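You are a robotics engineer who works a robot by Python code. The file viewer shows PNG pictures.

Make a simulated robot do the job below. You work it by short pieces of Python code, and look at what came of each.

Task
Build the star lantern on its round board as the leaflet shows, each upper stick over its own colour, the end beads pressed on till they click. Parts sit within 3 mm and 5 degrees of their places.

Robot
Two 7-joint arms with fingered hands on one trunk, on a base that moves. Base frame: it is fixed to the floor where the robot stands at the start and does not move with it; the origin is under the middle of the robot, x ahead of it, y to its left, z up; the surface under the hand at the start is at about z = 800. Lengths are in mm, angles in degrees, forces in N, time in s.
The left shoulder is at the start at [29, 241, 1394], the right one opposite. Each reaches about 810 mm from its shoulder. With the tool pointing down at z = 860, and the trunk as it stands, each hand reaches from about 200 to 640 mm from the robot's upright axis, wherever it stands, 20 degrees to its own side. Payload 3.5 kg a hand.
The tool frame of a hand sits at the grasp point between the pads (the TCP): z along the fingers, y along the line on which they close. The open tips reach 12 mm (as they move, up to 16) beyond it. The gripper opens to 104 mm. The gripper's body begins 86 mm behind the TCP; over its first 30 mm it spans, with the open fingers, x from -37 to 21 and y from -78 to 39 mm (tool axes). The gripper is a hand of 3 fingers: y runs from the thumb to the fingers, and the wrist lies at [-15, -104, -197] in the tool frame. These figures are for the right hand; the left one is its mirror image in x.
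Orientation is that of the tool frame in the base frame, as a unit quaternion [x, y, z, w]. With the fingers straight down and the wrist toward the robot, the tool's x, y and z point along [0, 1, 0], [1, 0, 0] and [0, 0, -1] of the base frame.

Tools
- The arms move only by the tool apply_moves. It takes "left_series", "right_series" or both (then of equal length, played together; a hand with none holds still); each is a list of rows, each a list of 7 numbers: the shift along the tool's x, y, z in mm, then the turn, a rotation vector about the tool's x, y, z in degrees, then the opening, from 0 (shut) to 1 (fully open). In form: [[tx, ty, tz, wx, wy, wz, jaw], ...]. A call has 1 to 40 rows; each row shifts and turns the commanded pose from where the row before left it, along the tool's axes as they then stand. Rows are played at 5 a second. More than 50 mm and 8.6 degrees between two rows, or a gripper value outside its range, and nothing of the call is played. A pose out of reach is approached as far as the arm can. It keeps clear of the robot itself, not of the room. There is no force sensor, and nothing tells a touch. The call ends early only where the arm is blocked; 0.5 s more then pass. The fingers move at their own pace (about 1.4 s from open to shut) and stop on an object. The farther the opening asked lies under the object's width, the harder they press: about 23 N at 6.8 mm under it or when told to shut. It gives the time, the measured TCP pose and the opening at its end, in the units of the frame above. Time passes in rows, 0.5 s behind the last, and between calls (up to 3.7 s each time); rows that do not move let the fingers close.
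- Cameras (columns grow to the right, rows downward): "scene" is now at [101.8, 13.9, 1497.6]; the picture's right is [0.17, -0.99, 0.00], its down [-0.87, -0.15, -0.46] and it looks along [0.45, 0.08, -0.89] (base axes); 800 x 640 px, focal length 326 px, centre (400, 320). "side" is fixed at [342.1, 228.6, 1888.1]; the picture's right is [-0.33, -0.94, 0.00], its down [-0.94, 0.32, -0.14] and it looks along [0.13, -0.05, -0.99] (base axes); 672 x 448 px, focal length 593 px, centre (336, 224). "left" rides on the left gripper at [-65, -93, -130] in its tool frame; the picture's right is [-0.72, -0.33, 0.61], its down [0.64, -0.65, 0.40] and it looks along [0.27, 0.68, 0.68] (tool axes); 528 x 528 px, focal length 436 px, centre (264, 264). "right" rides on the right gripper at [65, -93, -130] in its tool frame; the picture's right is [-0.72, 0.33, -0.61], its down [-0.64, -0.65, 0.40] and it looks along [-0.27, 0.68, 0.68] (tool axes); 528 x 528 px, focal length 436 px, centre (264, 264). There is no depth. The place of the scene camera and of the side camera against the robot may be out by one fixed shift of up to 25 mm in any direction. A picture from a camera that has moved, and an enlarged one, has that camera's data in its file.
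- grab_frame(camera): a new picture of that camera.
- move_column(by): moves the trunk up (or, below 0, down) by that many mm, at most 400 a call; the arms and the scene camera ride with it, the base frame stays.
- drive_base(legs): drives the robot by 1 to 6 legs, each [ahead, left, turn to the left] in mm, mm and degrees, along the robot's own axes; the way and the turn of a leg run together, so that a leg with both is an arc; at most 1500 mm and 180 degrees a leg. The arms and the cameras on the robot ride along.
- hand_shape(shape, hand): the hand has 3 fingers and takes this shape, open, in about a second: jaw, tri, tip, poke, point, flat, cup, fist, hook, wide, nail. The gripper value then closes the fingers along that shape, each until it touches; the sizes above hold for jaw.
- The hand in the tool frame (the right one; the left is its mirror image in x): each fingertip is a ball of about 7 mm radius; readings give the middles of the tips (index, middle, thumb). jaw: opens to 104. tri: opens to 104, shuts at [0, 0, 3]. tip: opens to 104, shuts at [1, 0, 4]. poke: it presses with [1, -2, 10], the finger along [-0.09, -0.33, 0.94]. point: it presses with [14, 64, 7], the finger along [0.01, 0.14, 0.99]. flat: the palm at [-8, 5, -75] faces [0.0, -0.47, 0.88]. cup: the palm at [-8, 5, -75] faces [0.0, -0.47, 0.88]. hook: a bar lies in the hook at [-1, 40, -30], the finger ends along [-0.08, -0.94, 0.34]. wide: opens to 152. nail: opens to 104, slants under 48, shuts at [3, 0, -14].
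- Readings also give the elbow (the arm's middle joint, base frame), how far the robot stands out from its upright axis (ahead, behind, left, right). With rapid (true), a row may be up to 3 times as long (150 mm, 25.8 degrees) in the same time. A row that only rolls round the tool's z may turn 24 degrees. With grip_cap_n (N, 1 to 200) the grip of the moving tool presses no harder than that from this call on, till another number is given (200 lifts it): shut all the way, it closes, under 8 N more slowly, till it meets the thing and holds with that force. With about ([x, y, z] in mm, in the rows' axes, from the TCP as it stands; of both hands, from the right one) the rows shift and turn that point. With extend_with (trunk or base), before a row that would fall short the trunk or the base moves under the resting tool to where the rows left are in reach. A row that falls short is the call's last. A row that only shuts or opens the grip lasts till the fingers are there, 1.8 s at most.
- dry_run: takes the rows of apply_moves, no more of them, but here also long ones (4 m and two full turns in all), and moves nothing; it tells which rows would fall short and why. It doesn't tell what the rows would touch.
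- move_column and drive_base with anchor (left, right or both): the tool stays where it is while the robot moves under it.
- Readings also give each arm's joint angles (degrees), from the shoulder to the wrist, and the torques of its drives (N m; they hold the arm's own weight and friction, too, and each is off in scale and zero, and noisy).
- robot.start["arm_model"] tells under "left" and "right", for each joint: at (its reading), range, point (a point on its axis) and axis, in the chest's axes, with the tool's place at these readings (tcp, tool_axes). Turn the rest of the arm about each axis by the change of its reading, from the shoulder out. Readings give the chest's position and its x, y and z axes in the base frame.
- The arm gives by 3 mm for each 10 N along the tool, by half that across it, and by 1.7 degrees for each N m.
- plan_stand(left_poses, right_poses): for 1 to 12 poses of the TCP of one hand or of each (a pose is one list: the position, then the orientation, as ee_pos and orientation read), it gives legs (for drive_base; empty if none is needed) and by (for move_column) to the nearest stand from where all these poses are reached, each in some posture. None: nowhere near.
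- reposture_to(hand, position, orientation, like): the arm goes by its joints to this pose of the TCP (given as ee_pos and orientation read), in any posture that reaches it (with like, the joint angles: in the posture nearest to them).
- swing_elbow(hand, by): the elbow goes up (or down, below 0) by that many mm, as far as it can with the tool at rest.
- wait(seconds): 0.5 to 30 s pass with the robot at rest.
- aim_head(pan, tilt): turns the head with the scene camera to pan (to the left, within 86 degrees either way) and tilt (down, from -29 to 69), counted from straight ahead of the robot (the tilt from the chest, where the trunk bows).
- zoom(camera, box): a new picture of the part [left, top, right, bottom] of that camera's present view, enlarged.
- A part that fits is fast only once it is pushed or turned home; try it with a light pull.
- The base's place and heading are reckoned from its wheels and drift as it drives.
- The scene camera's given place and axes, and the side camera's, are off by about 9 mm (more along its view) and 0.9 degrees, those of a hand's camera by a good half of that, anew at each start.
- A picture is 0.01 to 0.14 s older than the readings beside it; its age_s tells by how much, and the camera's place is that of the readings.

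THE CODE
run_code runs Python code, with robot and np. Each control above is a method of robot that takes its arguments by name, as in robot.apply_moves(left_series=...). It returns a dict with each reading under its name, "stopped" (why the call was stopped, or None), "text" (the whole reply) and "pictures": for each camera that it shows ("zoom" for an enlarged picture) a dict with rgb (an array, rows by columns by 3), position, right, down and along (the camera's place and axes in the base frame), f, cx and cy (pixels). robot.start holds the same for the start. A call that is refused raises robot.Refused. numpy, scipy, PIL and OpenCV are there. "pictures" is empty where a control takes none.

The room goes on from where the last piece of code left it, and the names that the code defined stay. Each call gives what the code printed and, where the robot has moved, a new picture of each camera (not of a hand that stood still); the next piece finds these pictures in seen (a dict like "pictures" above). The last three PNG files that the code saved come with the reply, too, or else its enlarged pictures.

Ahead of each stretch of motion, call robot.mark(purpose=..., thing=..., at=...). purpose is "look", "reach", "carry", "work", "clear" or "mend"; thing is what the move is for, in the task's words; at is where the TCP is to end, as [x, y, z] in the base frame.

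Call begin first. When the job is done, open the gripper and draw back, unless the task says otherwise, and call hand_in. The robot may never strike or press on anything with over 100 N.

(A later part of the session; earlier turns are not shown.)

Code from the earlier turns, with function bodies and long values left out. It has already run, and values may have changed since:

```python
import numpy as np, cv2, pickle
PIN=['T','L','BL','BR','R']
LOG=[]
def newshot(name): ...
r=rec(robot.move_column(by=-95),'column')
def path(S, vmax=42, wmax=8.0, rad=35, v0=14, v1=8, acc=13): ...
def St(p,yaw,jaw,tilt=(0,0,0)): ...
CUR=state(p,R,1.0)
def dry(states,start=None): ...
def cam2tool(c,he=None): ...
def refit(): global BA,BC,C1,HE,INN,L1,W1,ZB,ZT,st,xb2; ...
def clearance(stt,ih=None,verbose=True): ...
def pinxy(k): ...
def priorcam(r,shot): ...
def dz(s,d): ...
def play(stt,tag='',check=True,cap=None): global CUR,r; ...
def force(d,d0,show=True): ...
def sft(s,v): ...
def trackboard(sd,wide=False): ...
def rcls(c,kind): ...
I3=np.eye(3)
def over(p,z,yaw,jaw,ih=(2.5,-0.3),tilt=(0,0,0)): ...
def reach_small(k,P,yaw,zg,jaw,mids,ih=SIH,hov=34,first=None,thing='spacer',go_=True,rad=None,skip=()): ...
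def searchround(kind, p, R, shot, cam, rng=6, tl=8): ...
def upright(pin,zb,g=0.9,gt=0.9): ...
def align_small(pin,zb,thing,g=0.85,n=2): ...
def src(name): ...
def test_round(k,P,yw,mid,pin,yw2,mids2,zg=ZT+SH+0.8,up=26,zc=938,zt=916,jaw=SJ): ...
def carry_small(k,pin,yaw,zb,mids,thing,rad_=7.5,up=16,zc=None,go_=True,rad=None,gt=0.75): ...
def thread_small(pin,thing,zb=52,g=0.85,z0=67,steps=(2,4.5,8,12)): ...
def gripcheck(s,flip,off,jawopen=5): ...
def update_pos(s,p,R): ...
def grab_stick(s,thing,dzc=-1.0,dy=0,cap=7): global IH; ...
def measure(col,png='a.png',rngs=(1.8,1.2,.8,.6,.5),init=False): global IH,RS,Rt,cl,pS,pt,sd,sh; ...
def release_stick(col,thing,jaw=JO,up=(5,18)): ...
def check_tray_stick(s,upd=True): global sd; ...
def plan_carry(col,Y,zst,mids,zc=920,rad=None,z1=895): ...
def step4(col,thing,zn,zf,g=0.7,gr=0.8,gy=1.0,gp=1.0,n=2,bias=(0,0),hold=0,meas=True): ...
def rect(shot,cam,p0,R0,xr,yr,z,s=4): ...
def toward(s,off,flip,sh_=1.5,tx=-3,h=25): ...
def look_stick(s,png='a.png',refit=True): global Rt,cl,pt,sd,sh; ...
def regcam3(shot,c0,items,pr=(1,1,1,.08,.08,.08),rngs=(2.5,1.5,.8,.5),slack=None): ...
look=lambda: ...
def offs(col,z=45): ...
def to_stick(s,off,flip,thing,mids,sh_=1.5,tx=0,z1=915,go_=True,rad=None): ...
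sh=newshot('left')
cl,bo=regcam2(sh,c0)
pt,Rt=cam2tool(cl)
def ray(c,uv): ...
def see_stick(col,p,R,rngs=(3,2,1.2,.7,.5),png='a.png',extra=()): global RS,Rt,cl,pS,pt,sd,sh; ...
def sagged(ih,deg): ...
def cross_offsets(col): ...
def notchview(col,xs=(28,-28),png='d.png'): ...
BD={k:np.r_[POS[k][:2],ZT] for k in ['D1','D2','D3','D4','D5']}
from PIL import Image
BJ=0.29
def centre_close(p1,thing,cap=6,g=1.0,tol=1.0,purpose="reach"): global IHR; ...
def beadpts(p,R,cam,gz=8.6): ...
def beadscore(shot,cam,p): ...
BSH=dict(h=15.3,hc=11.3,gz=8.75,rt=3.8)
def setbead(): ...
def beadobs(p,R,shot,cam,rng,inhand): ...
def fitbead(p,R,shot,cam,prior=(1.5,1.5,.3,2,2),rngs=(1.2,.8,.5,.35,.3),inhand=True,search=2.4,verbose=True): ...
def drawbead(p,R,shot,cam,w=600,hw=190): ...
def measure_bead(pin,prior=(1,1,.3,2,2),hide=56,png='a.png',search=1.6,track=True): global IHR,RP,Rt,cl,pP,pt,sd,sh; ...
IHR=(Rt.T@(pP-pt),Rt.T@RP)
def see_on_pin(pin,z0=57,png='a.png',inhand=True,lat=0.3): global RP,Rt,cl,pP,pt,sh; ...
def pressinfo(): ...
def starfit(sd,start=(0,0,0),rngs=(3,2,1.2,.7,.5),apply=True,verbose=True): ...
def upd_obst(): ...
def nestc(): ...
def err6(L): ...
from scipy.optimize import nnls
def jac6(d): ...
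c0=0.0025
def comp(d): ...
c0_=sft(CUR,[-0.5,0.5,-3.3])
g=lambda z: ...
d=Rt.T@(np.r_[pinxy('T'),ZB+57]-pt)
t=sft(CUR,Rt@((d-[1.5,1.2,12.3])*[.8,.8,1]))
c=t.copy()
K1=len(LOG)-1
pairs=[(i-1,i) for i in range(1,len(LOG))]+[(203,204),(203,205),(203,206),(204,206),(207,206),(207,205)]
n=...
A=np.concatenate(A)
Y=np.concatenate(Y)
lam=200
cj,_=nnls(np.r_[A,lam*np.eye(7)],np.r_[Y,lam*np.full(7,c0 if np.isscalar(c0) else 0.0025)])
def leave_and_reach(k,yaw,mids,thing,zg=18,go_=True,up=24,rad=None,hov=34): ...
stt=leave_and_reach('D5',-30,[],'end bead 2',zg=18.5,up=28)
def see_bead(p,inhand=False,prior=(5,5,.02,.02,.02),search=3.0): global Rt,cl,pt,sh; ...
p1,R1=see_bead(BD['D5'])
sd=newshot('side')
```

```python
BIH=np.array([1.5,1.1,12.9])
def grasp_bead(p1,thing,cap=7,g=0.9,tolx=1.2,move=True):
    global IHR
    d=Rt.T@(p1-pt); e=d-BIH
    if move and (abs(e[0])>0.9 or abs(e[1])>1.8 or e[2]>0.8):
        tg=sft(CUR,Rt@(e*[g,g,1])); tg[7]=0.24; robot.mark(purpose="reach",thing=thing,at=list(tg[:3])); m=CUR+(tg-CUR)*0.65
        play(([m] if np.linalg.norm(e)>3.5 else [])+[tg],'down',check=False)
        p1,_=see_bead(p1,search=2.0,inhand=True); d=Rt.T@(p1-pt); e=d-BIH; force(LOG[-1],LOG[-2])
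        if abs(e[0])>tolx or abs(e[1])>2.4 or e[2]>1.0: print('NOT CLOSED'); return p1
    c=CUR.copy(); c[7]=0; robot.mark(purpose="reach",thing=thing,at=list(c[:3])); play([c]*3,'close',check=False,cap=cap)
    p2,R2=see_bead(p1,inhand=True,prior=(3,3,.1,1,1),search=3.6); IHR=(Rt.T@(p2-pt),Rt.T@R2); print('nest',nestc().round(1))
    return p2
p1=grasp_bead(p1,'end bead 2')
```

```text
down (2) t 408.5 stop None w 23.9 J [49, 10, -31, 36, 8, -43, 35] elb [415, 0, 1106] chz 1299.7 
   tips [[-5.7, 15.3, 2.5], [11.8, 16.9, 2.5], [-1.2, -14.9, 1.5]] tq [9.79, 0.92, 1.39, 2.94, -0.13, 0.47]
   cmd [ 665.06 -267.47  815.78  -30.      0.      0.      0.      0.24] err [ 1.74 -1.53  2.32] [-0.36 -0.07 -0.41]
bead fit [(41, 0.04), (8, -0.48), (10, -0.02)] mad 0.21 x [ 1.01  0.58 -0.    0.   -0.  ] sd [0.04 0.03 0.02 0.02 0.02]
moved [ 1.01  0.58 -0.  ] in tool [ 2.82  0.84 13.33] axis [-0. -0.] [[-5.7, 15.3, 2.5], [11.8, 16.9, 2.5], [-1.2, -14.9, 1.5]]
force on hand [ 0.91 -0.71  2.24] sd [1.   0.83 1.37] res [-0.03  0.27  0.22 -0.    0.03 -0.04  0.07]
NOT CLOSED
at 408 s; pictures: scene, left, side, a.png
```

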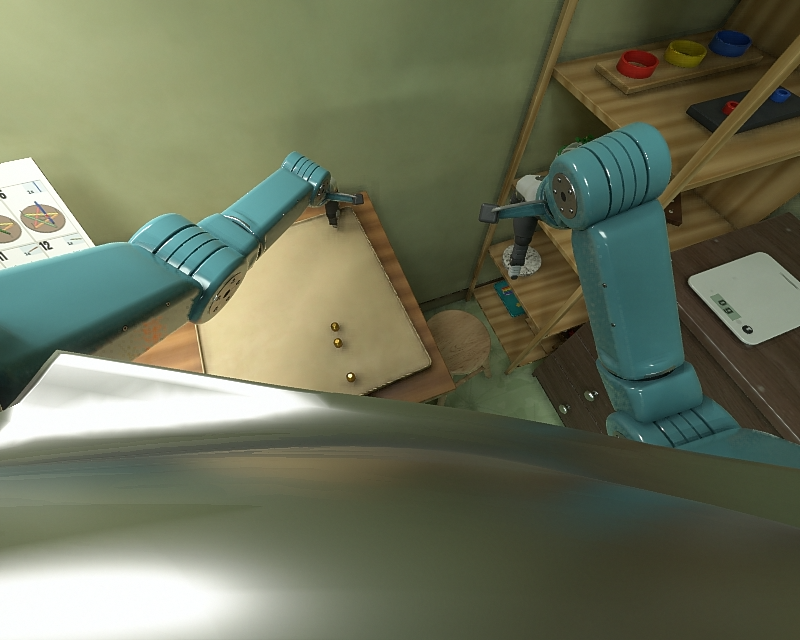

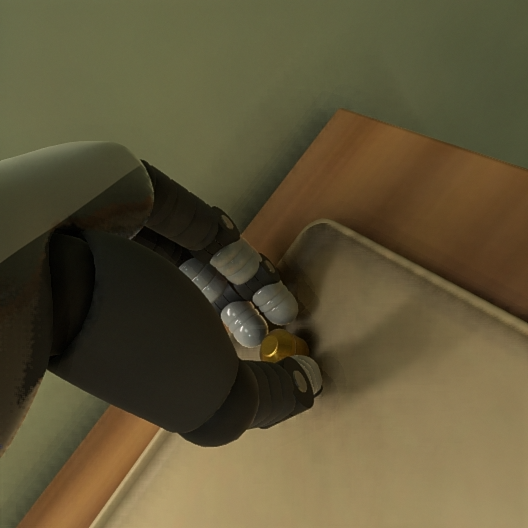

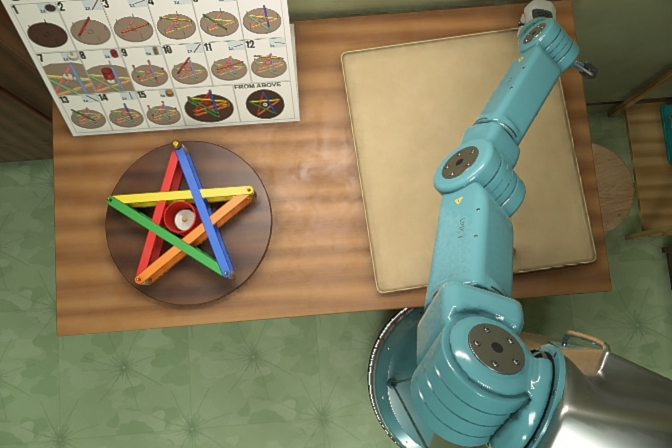

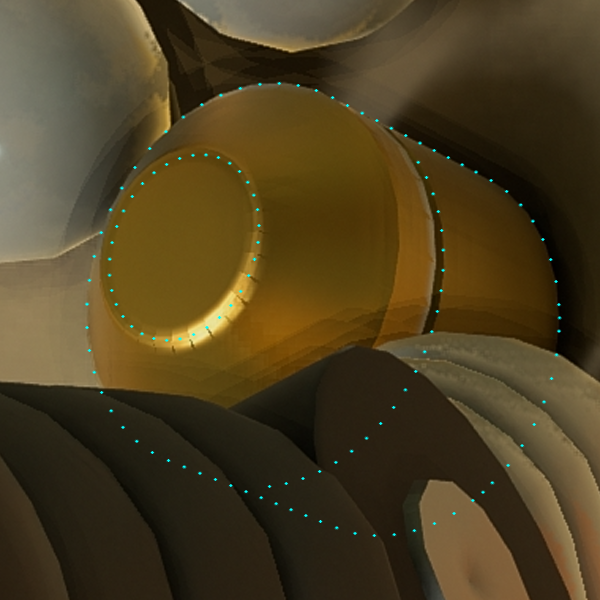

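```python
u=dz(CUR,2.0); u[7]=0.2; c=u.copy(); c[7]=0; robot.mark(purpose="reach",thing='end bead 2',at=list(c[:3])); play([u,c,c,c],'close',check=False,cap=7)
force(LOG[-1],LOG[-3])
g=p1+Rt@[-0.75,-1.05,-1.5]
p2,R2=see_bead(g,inhand=True,prior=(3,3,.1,1,1),search=3.6); IHR=(Rt.T@(p2-pt),Rt.T@R2); print('nest',nestc().round(1))
```

```text
close (4) t 410.0 stop None w 15.8 J [49, 10, -31, 36, 8, -44, 35] elb [414, 1, 1105] chz 1299.6 
   tips [[-5.8, 11.3, 2.9], [10.3, 13.9, 2.4], [-0.8, -10.9, 2.3]] tq [11.63, 0.97, 1.64, 3.78, -0.15, 0.73]
   cmd [ 665.06 -267.47  817.78  -30.      0.      0.      0.      0.  ] err [ 2.74 -0.73  0.32] [-0.1  -0.06 -0.36]
force on hand [ 1.26 -1.01 -1.02] sd [0.99 0.82 1.36] res [ 0.08  0.28  0.21 -0.09  0.08 -0.    0.02]
bead fit [(33, 0.12), (8, -0.5), (8, -0.38)] mad 0.35 x [ 2.34  0.34 -0.01 -0.36  0.89] sd [0.11 0.04 0.1  0.38 0.63]
moved [ 2.2   0.28 -0.01] in tool [ 3.32  1.84 12.22] axis [0.9 0.4] [[-5.8, 11.3, 2.9], [10.3, 13.9, 2.4], [-0.8, -10.9, 2.3]]
nest [ 4.   1.8 13.6]
at 410 s; pictures: scene, left, side, a.png
```

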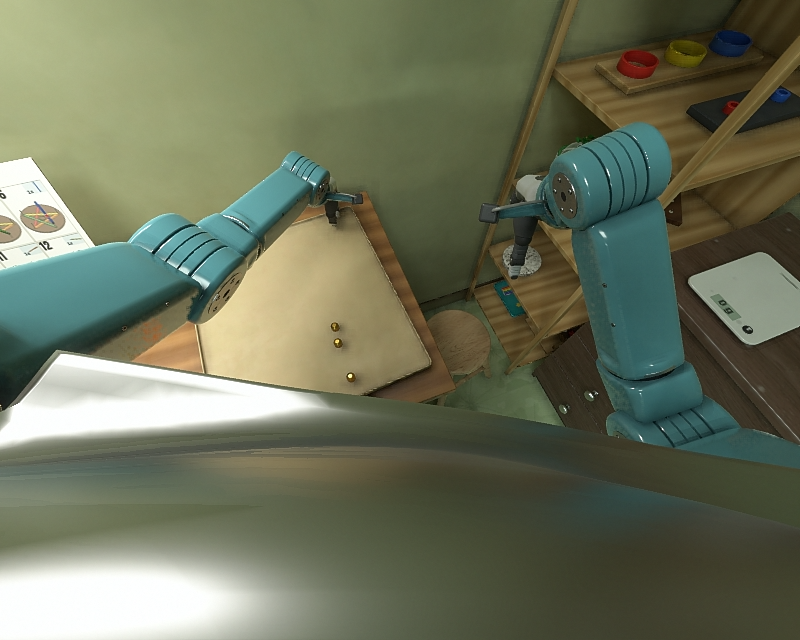

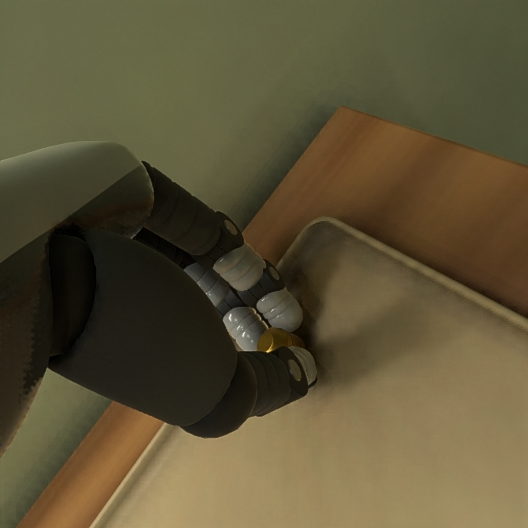

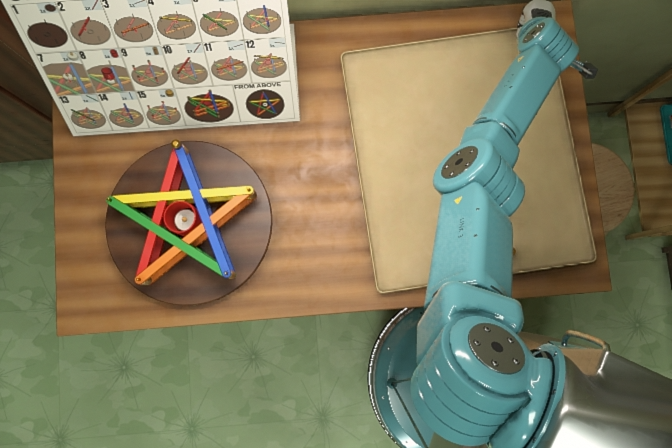

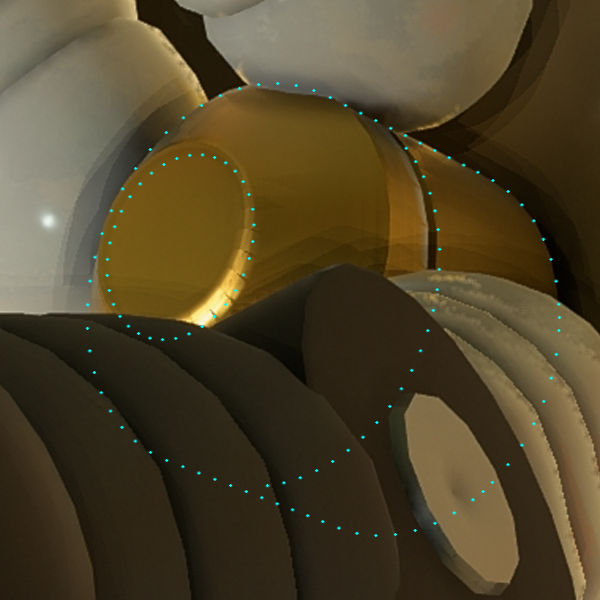

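```python
for i,L in enumerate(LOG):
    if 'cmd' in L and np.linalg.norm(L['cmd'][:2]-pinxy('R'))<15: print(i,L['tag'],L['cmd'][:4].round(),err6(L)[:3].round(1))
IHR=(IHR[0],Rt.T@I3)
stt=carry_small('D5','R',-25,70.5,[(610,60,900,-27)],'end bead 2',rad_=8,up=24)
measure_bead('R',search=2.6,prior=(1.5,1.5,.3,2,2))
```

```text
108 carryS3 (13) [560. 301. 916.  30.] [-1.8  1.  -2. ]
109 align (2) [561. 299. 916.  30.] [-0.9  1.6 -1.6]
110 slide (5) [561. 299. 901.  30.] [-2.1 -0.2 -1.4]
111 slide (8) [561. 300. 859.  30.] [-1.2 -1.  -2. ]
112 let go (3) [561. 300. 877.  30.] [-1.3 -1.2 -1. ]
part clear {'R': 4}
clear {'R': 4}
19 every row is in reach [560.58 302.94 897.58 -25.    -0.09  -0.06   0.     0.  ]
Traceback (most recent call last):
  File "code331", line 4, in <module>
    stt=carry_small('D5','R',-25,70.5,[(610,60,900,-27)],'end bead 2',rad_=8,up=24)
  File "code184", line 7, in carry_small
    assert 'every row' in tx and min(b.values())>4 and min(v for kk,v in o.items() if kk!=pin)>5
           ^^^^^^^^^^^^^^^^^^^^^^^^^^^^^^^^^^^^^^^^^^^^^^^^^^^^^^^^^^^^^^^^^^^^^^^^^^^^^^^^^^^^^
AssertionError
at 410 s; pictures: scene, side
```

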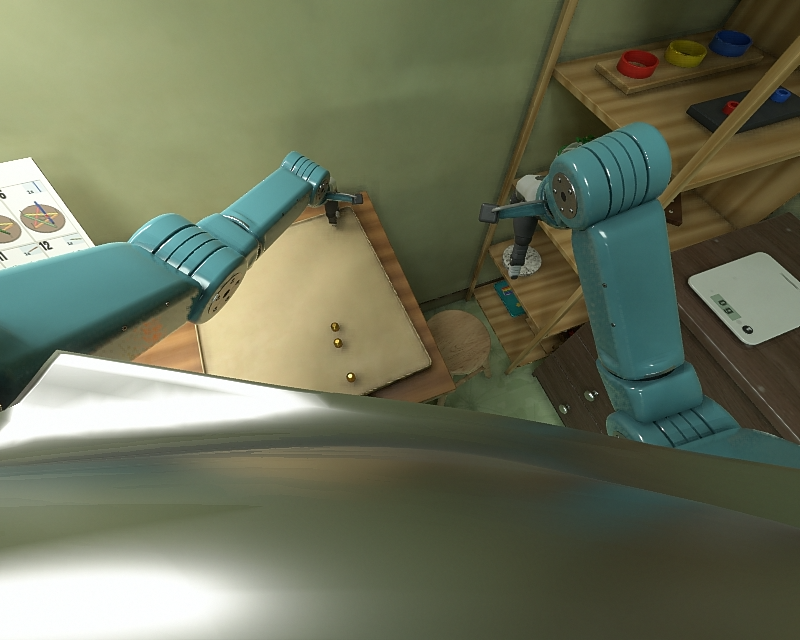

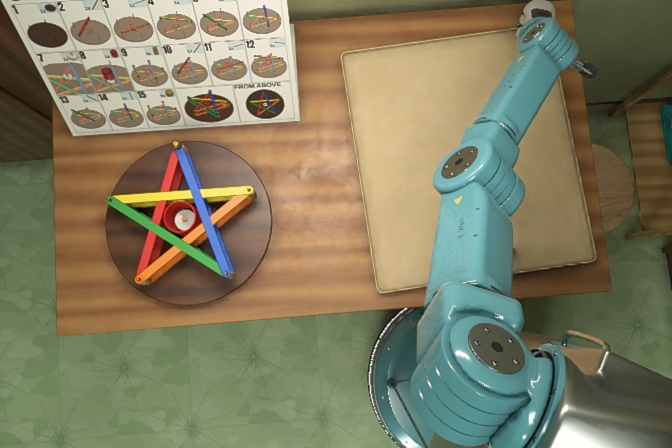

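```python
stt=carry_small('D5','R',-25,71.5,[(610,60,900,-27)],'end bead 2',rad_=8,up=24)
measure_bead('R',search=2.6,prior=(1.5,1.5,.3,2,2))
```

```text
part clear {'R': 6}
clear {'R': 5}
19 every row is in reach [560.58 302.94 898.58 -25.    -0.09  -0.06   0.     0.  ]
carryD5 (19) t 414.3 stop None w 11.5 J [-49, 27, 56, 106, 67, -51, -20] elb [194, 381, 1131] chz 1299.1 
   tips [[-6.2, 10.5, 4.4], [11.1, 14.1, 4.2], [0.7, -10.9, 2.5]] tq [-3.46, 4.53, 5.47, 3.1, 0.16, 0.77]
   cmd [560.58 302.94 898.58 -25.    -0.09  -0.06   0.     0.  ] err [-0.58  1.16 -0.08] [-0.01 -0.   -0.35]
board still 26 22 [-0.28  0.02]
reg2 [-0.57  0.68  1.68 -0.    0.06 -0.03] [(24, 0.31), (69, 0.55), (40, 0.35), (41, 0.2), (61, 0.3), (68, 0.53), (90, 0.51), (86, 0.59)] sd [0.27 0.28 0.28]
bead fit [(33, 0.18), (9, 0.1)] mad 0.38 x [-0.98  0.99 -0.09  0.26  0.83] sd [0.26 0.05 0.29 0.46 0.75]
in hand [ 3.78  0.4  12.31] tool-cmd [ 0.37  2.   -2.09] | bottom err [-0.8   3.03] z 69.31 axis [ 1.04 -0.16]
at 414 s; pictures: scene, left, side, a.png
```

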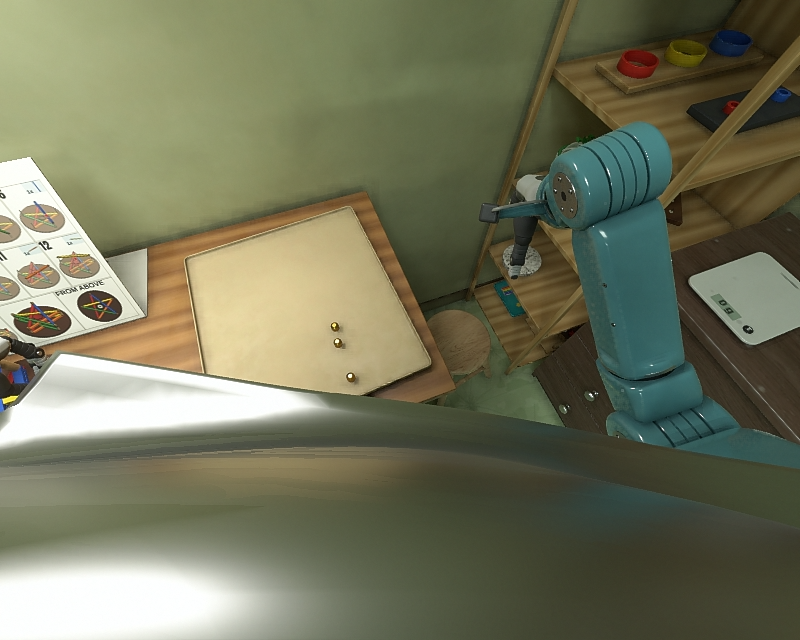

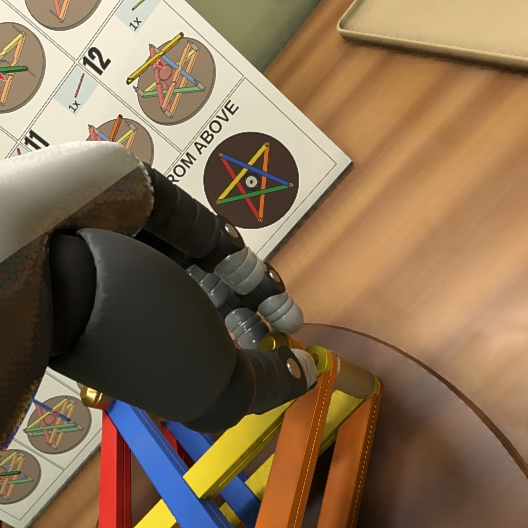

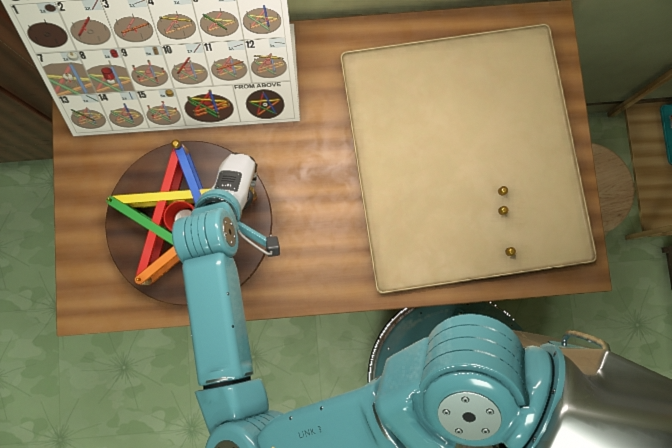

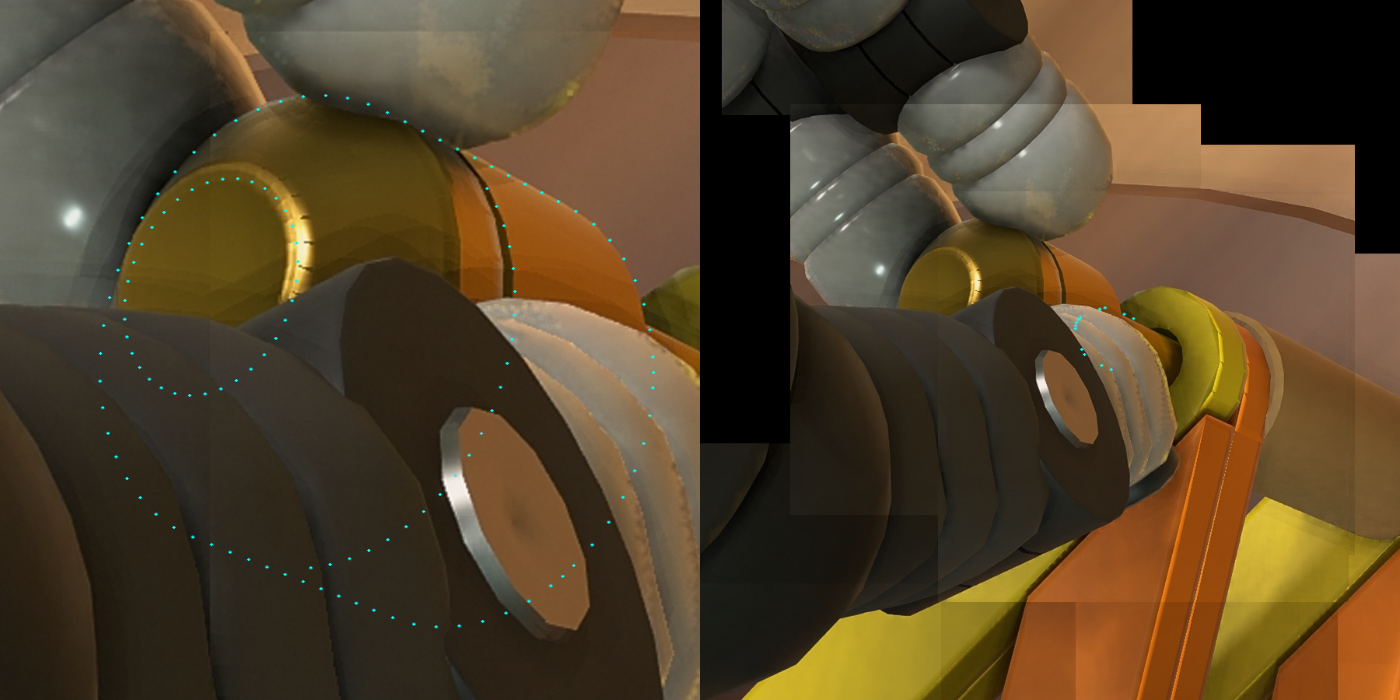

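```python
def align_bead(pin,thing,zb=67.3,g=0.85):
    t=upright(pin,zb,g,gt=0); robot.mark(purpose="carry",thing=thing,at=list(t[:3])); m=CUR+(t-CUR)*0.7; m[2]=max(t[2]+0.5,(CUR[2]+t[2])/2)
    play([m,t],'align',check=False); force(LOG[-1],LOG[-2]); measure_bead(pin,track=False)
align_bead('R','end bead 2')
```

```text
align (2) t 415.0 stop None w 11.1 J [-49, 27, 55, 106, 66, -51, -20] elb [194, 382, 1129] chz 1299.2 
   tips [[-6.2, 10.5, 4.4], [11.1, 14.1, 4.2], [0.7, -10.9, 2.5]] tq [-2.95, 4.23, 5.36, 3.06, 0.17, 0.93]
   cmd [561.26 300.37 896.56 -25.    -0.09  -0.06   0.     0.  ] err [-1.66  0.83 -1.56] [-0.04 -0.16 -0.35]
force on hand [-1.3   0.39  1.31] sd [0.91 0.57 1.38] res [ 0.19 -0.45  0.08  0.03  0.03  0.02 -0.03]
reg2 [-0.41  0.36  1.25 -0.02  0.02 -0.02] [(26, 0.42), (64, 0.34), (35, 0.42), (46, 0.35), (56, 0.3), (67, 0.66), (83, 0.57), (89, 0.62)] sd [0.27 0.29 0.29]
bead fit [(31, -0.43), (1, -0.38), (6, -0.15)] mad 0.54 x [-0. -0.  0.  0.  0.] sd [0.26 0.05 0.29 0.62 0.94]
in hand [ 3.78  0.4  12.31] tool-cmd [ 0.35  1.11 -2.72] | bottom err [-0.13 -0.46] z 66.66 axis [ 1.   -0.06]
at 415 s; pictures: scene, left, side, a.png
```

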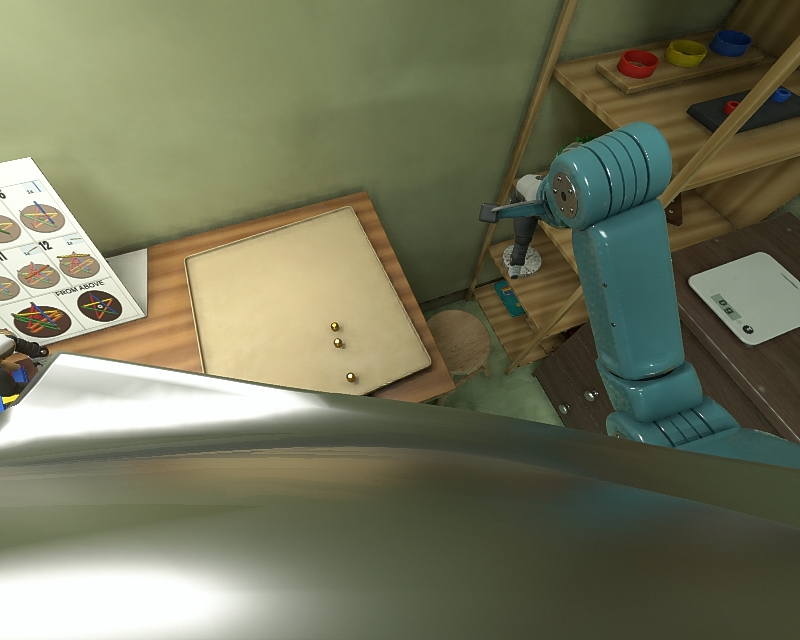

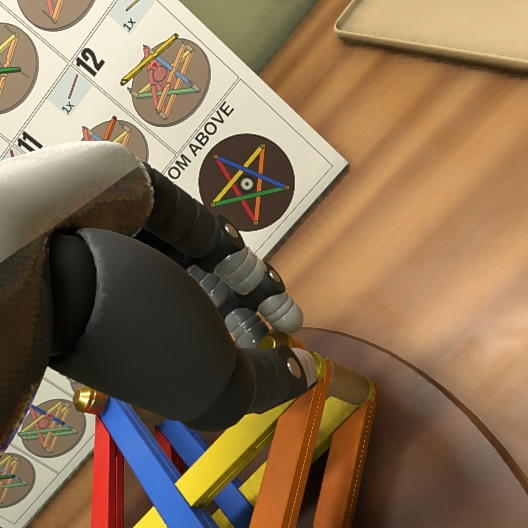

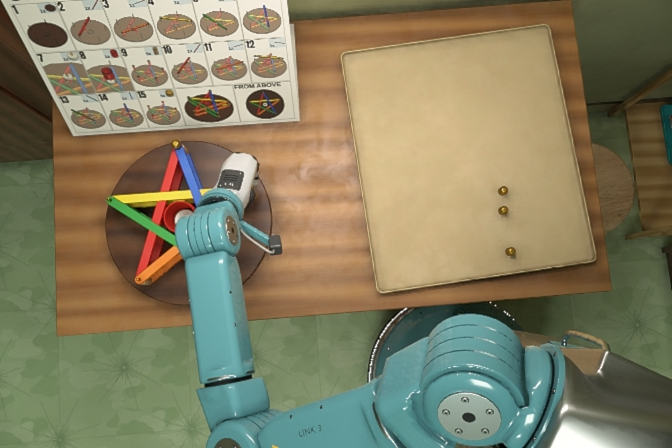

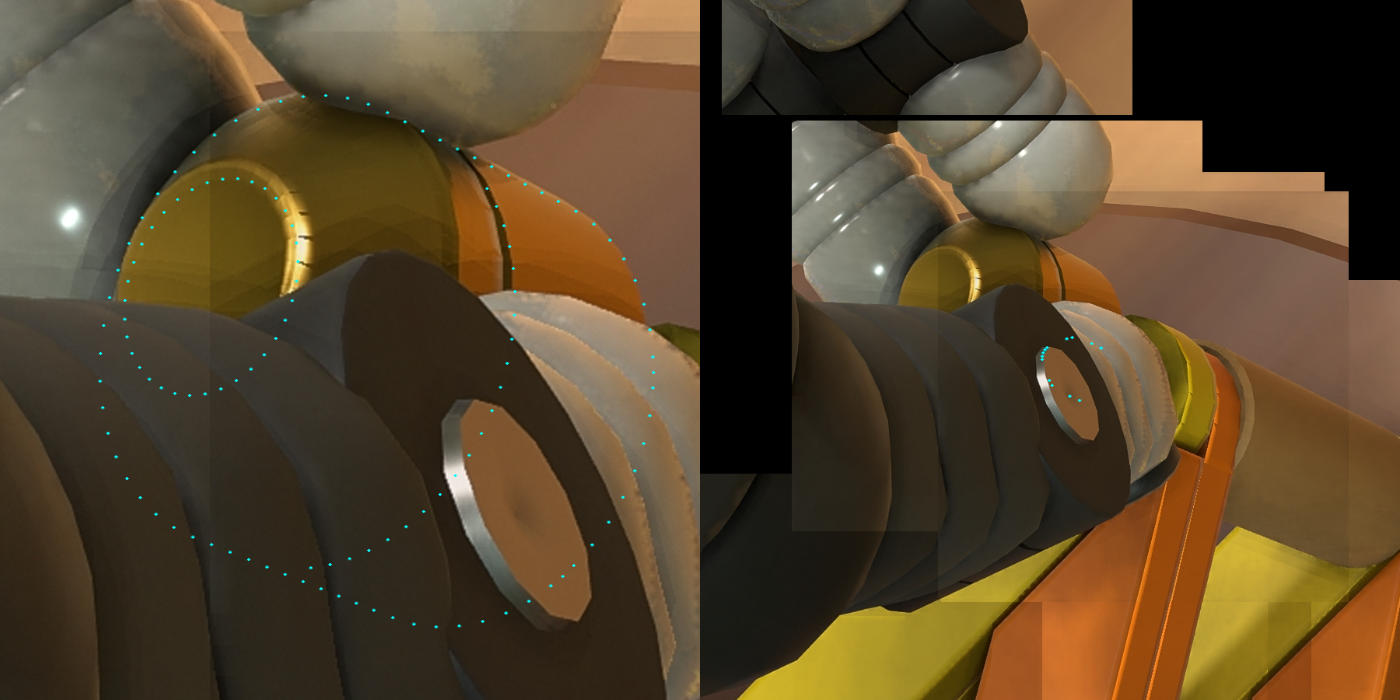

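```python
exec(src('fitbead').replace('g=np.arange(-search,search+.01,.2)','g=np.round(np.arange(-search,search+.01,.2),3)+0.013'))
_fb=fitbead
def fitbead(p,R,shot,cam,prior=(1.5,1.5,.3,2,2),**k): return _fb(np.array(p,float),R,shot,cam,prior=prior,**k)
K0=len(LOG)-1; Z0=pt[2]-r['left_ee_pos'][2]
t=upright('R',64.7,0.8,gt=0); e=dz(t,-4.3); robot.mark(purpose="carry",thing='end bead 2',at=list(e[:3]))
play([t,dz(t,-2.2),e],'thread',check=False); pressinfo()
measure_bead('R',track=False,prior=(1,1,.6,4,4))
```

```text
thread (3) t 416.1 stop None w 11.0 J [-48, 27, 54, 105, 66, -50, -20] elb [195, 384, 1125] chz 1299.2 
   tips [[-6.2, 10.5, 4.4], [11.1, 14.1, 4.2], [0.7, -10.9, 2.5]] tq [-2.77, 4.44, 5.29, 3.23, 0.19, 1.09]
   cmd [561.37 300.73 890.3  -25.    -0.09  -0.06   0.     0.  ] err [-1.37 -0.43  0.2 ] [-0.01 -0.   -0.35]
F [-0.9  0.4  0.4] tool z 74.48 w 11.0 [[-6.2, 10.5, 4.4], [11.1, 14.1, 4.2], [0.7, -10.9, 2.5]]
reg2 [-0.51  1.14  1.96 -0.03  0.04 -0.06] [(25, 0.44), (69, 0.45), (39, 0.5), (46, 0.52), (53, 0.34), (59, 0.6), (66, 0.58), (91, 0.62)] sd [0.27 0.29 0.29]
bead fit [(31, 0.14), (6, 0.09)] mad 0.27 x [ 0.13  0.   -0.25  0.86  1.4 ] sd [0.44 0.06 0.5  0.49 0.84]
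in hand [ 3.85  0.26 12.55] tool-cmd [-0.07  1.16 -2.27] | bottom err [-0.55  0.09] z 60.62 axis [ 2.47 -0.83]
at 416 s; pictures: scene, left, side, a.png
```

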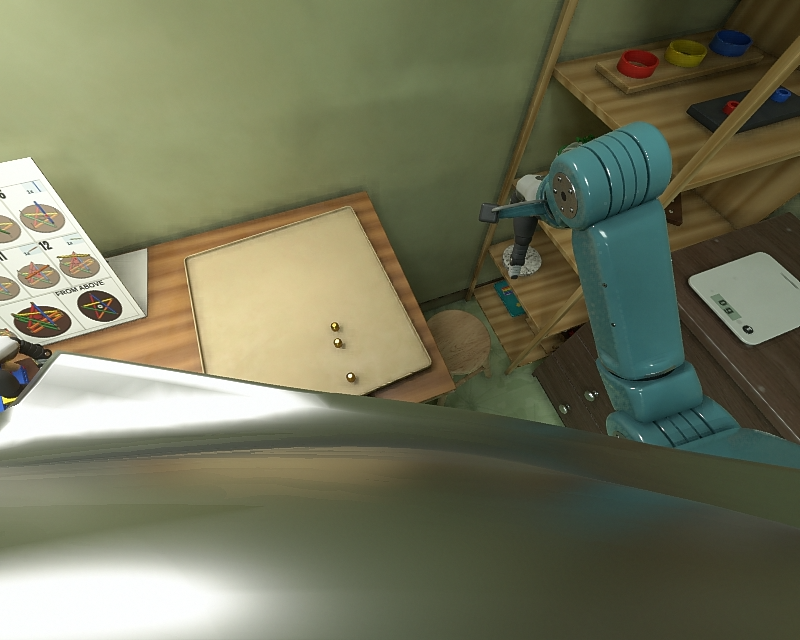

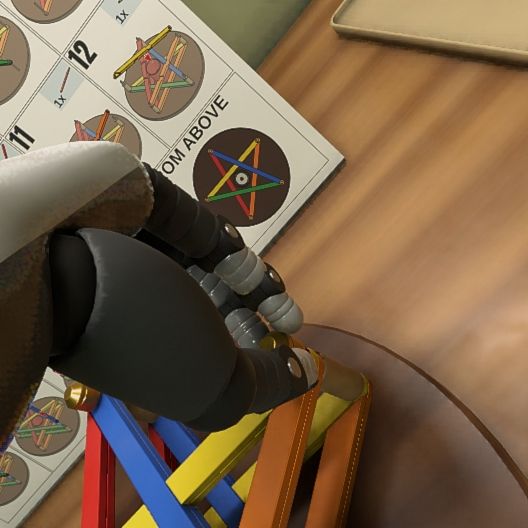

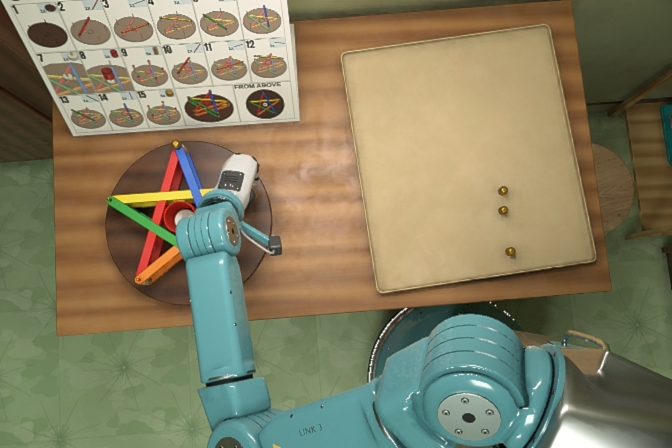

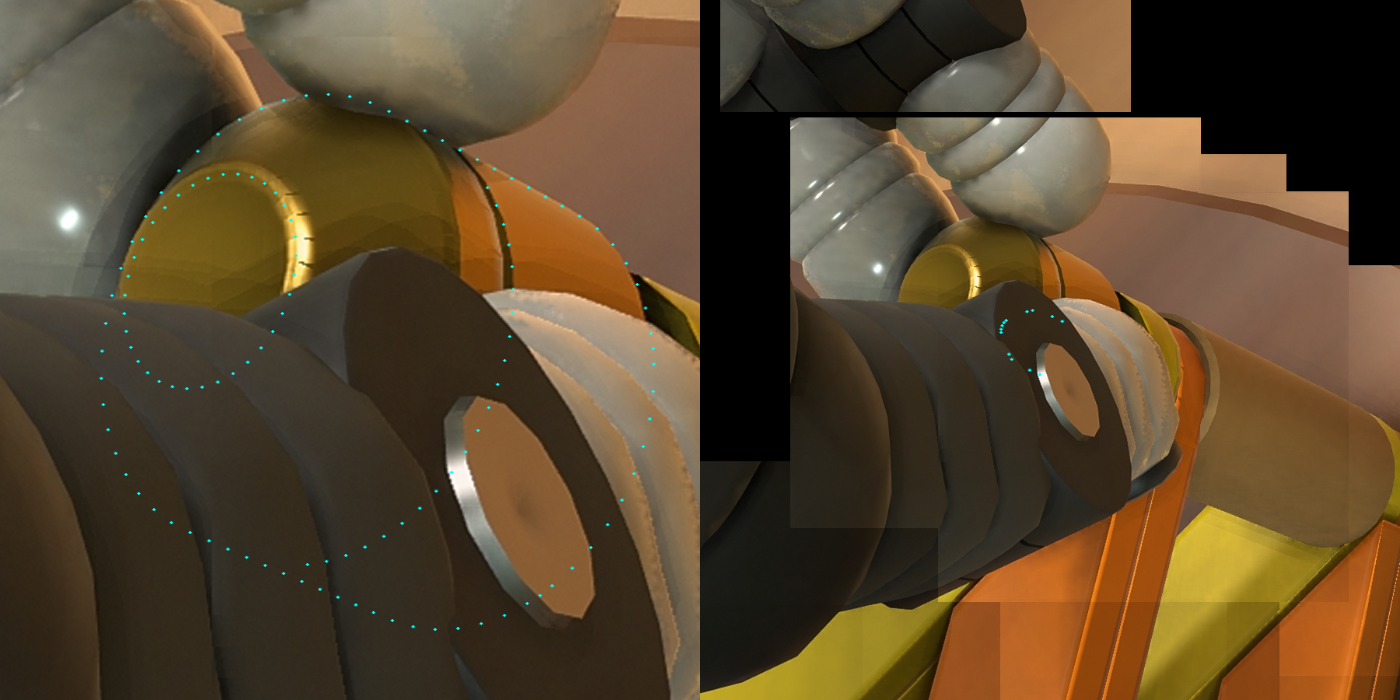

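```python
NEST=np.array([2.6,3.2])
def to_nest(pin,thing,ztop=87.0):
    global K0,Z0
    d=Rt.T@(np.r_[pinxy(pin),pt[2]]-pt); lat=Rt@np.r_[d[:2]-NEST,0]; o=CUR.copy(); o[7]=0.22; t=sft(o,[lat[0],lat[1],ZB+ztop-pt[2]-0.5]); m=o+(t-o)*[.3,.3,.55,1,1,1,1,1]; t[7]=0.2; t2=t.copy(); t2[7]=0.13; c=t.copy(); c[7]=0
    robot.mark(purpose="work",thing=thing,at=list(t[:3])); play([o,m,t,t2,c],'nest',check=False,cap=8)
    K0=len(LOG)-1; see_on_pin(pin,z0=58,inhand=False); Z0=pt[2]-r['left_ee_pos'][2]; print('nest',nestc().round(1),'tool-cmd',pt-CUR[:3])
to_nest('R','end bead 2')
```

```text
nest (5) t 420.1 stop None w 0.1 J [-49, 27, 56, 107, 67, -51, -19] elb [197, 384, 1133] chz 1299.2 
   tips [[-5.3, 4.7, 3.9], [11.4, 2.1, 3.3], [-0.2, -4.4, 2.0]] tq [-3.4, 4.28, 5.48, 2.86, 0.27, 0.85]
   cmd [559.75 302.96 903.63 -25.    -0.09  -0.06   0.     0.  ] err [ 0.35 -0.06 -1.93] [-0.04 -0.16 -0.35]
reg2 [-0.74  1.38  1.45 -0.04 -0.03  0.  ] [(23, 0.41), (66, 0.29), (36, 0.37), (62, 0.5), (64, 0.34), (76, 0.69), (94, 0.45), (100, 0.61)] sd [0.27 0.29 0.28]
bead fit [(42, 0.1), (4, -0.28), (16, -0.05)] mad 0.18 x [ 0.21  0.18 -0.25 -0.34 -0.52] sd [0.23 0.05 0.33 0.38 0.46]
bead bottom off [0.29 0.12] z 57.75 | z if centred 58.17 side off [-0.01  0.07] axis [-0.52  0.34] in tool [ 2.46  1.73 27.51] tool z 85.26
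nest [3.1 3.4 8.5] tool-cmd [ 1.63  0.89 -3.51]
at 420 s; pictures: scene, left, side, a.png
```

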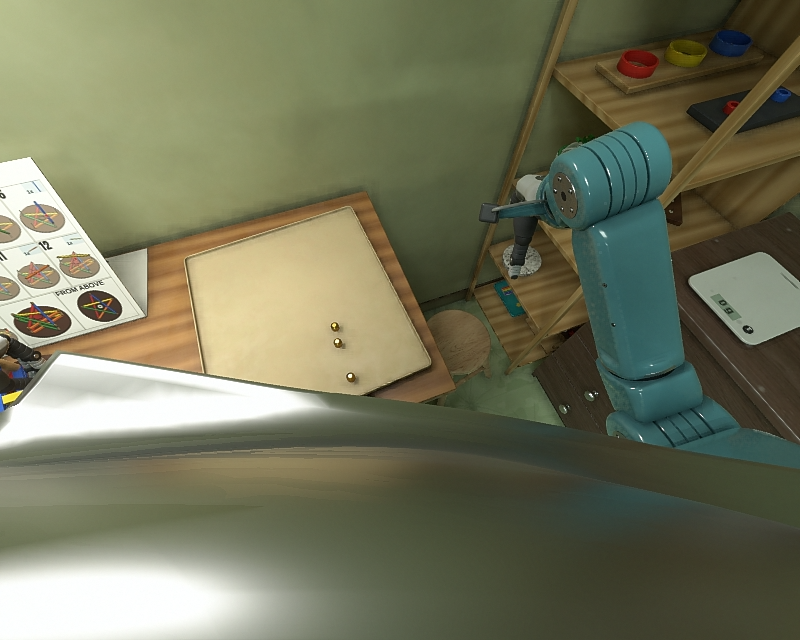

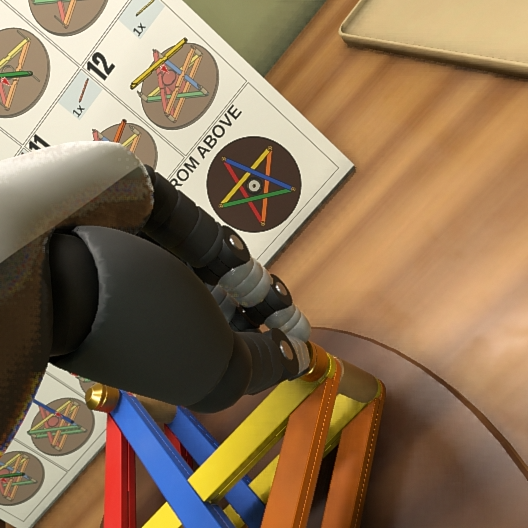

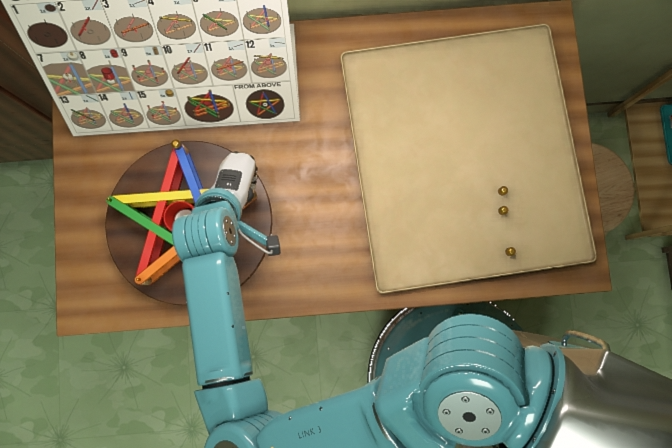

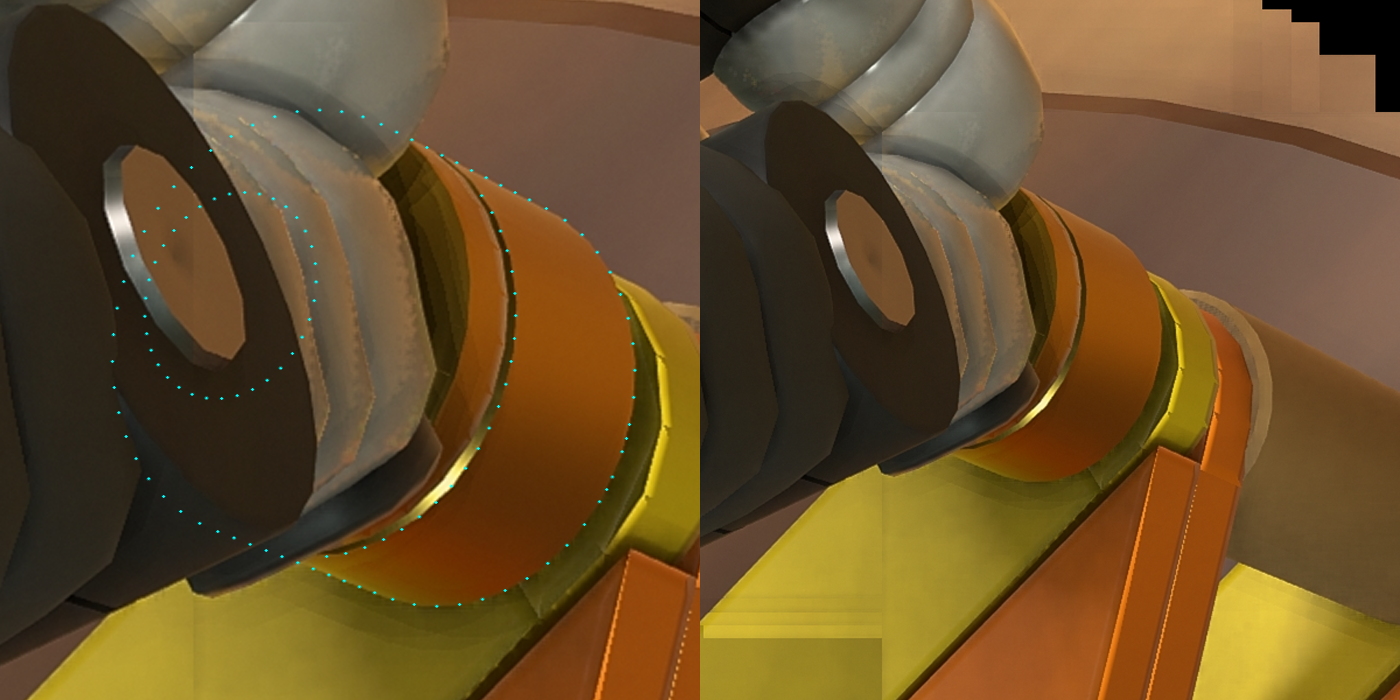

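```python
def press1(pin,thing,over_=8.0,cv=(0,0)):
    global c0_
    d=Rt.T@(np.r_[pinxy(pin),pt[2]]-pt); lat=Rt@np.r_[(d[:2]-NEST)*0.8,0]; c0_=sft(CUR,[lat[0],lat[1],ZB+82.8-pt[2]]); v=np.r_[cv,-1.0]
    robot.mark(purpose="work",thing=thing,at=list(dz(c0_,-1)[:3])); play([c0_]+[sft(c0_,v*over_*f) for f in (.35,.7,1)],'press',check=False); F=pressinfo()
    sd=newshot('side'); trackboard(sd); see_on_pin(pin,z0=57,inhand=False); print('tool-cmd',pt-CUR[:3]); return F
F=press1('R','end bead 2')
```

```text
press (4) t 421.3 stop None w 0.1 J [-49, 27, 55, 106, 66, -50, -20] elb [190, 383, 1132] chz 1299.9 
   tips [[-5.3, 4.7, 3.9], [10.9, 0.4, 2.1], [-0.3, -5.2, 2.4]] tq [-4.52, 2.17, 0.43, 0.95, 0.57, -1.34]
   cmd [558.38 303.18 893.16 -25.    -0.09  -0.06   0.     0.  ] err [1.82 0.32 3.24] [-0.61  0.3  -0.25]
F [ 5.2  3.1 10.2] tool z 79.96 w 0.1 [[-5.3, 4.7, 3.9], [10.9, 0.4, 2.1], [-0.3, -5.2, 2.4]]
board still 25 25 [-0.09 -0.02]
reg2 [-0.48  0.68  0.97 -0.04 -0.05 -0.02] [(30, 0.62), (68, 0.45), (40, 0.37), (62, 0.55), (63, 0.33), (73, 0.67), (92, 0.45), (100, 0.62)] sd [0.27 0.28 0.27]
bead fit [(37, 0.03), (1, 0.25), (13, 0.34)] mad 0.96 x [-0.23  1.11  1.51 -2.15 -2.  ] sd [0.24 0.07 0.33 0.52 0.61]
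bead bottom off [0.09 0.77] z 55.52 | z if centred 55.8 side off [-0.13  0.74] axis [-2.    2.15] in tool [ 2.96  1.01 25.35] tool z 80.85
tool-cmd [2.96 0.48 2.54]
at 421 s; pictures: scene, left, side, a.png
```

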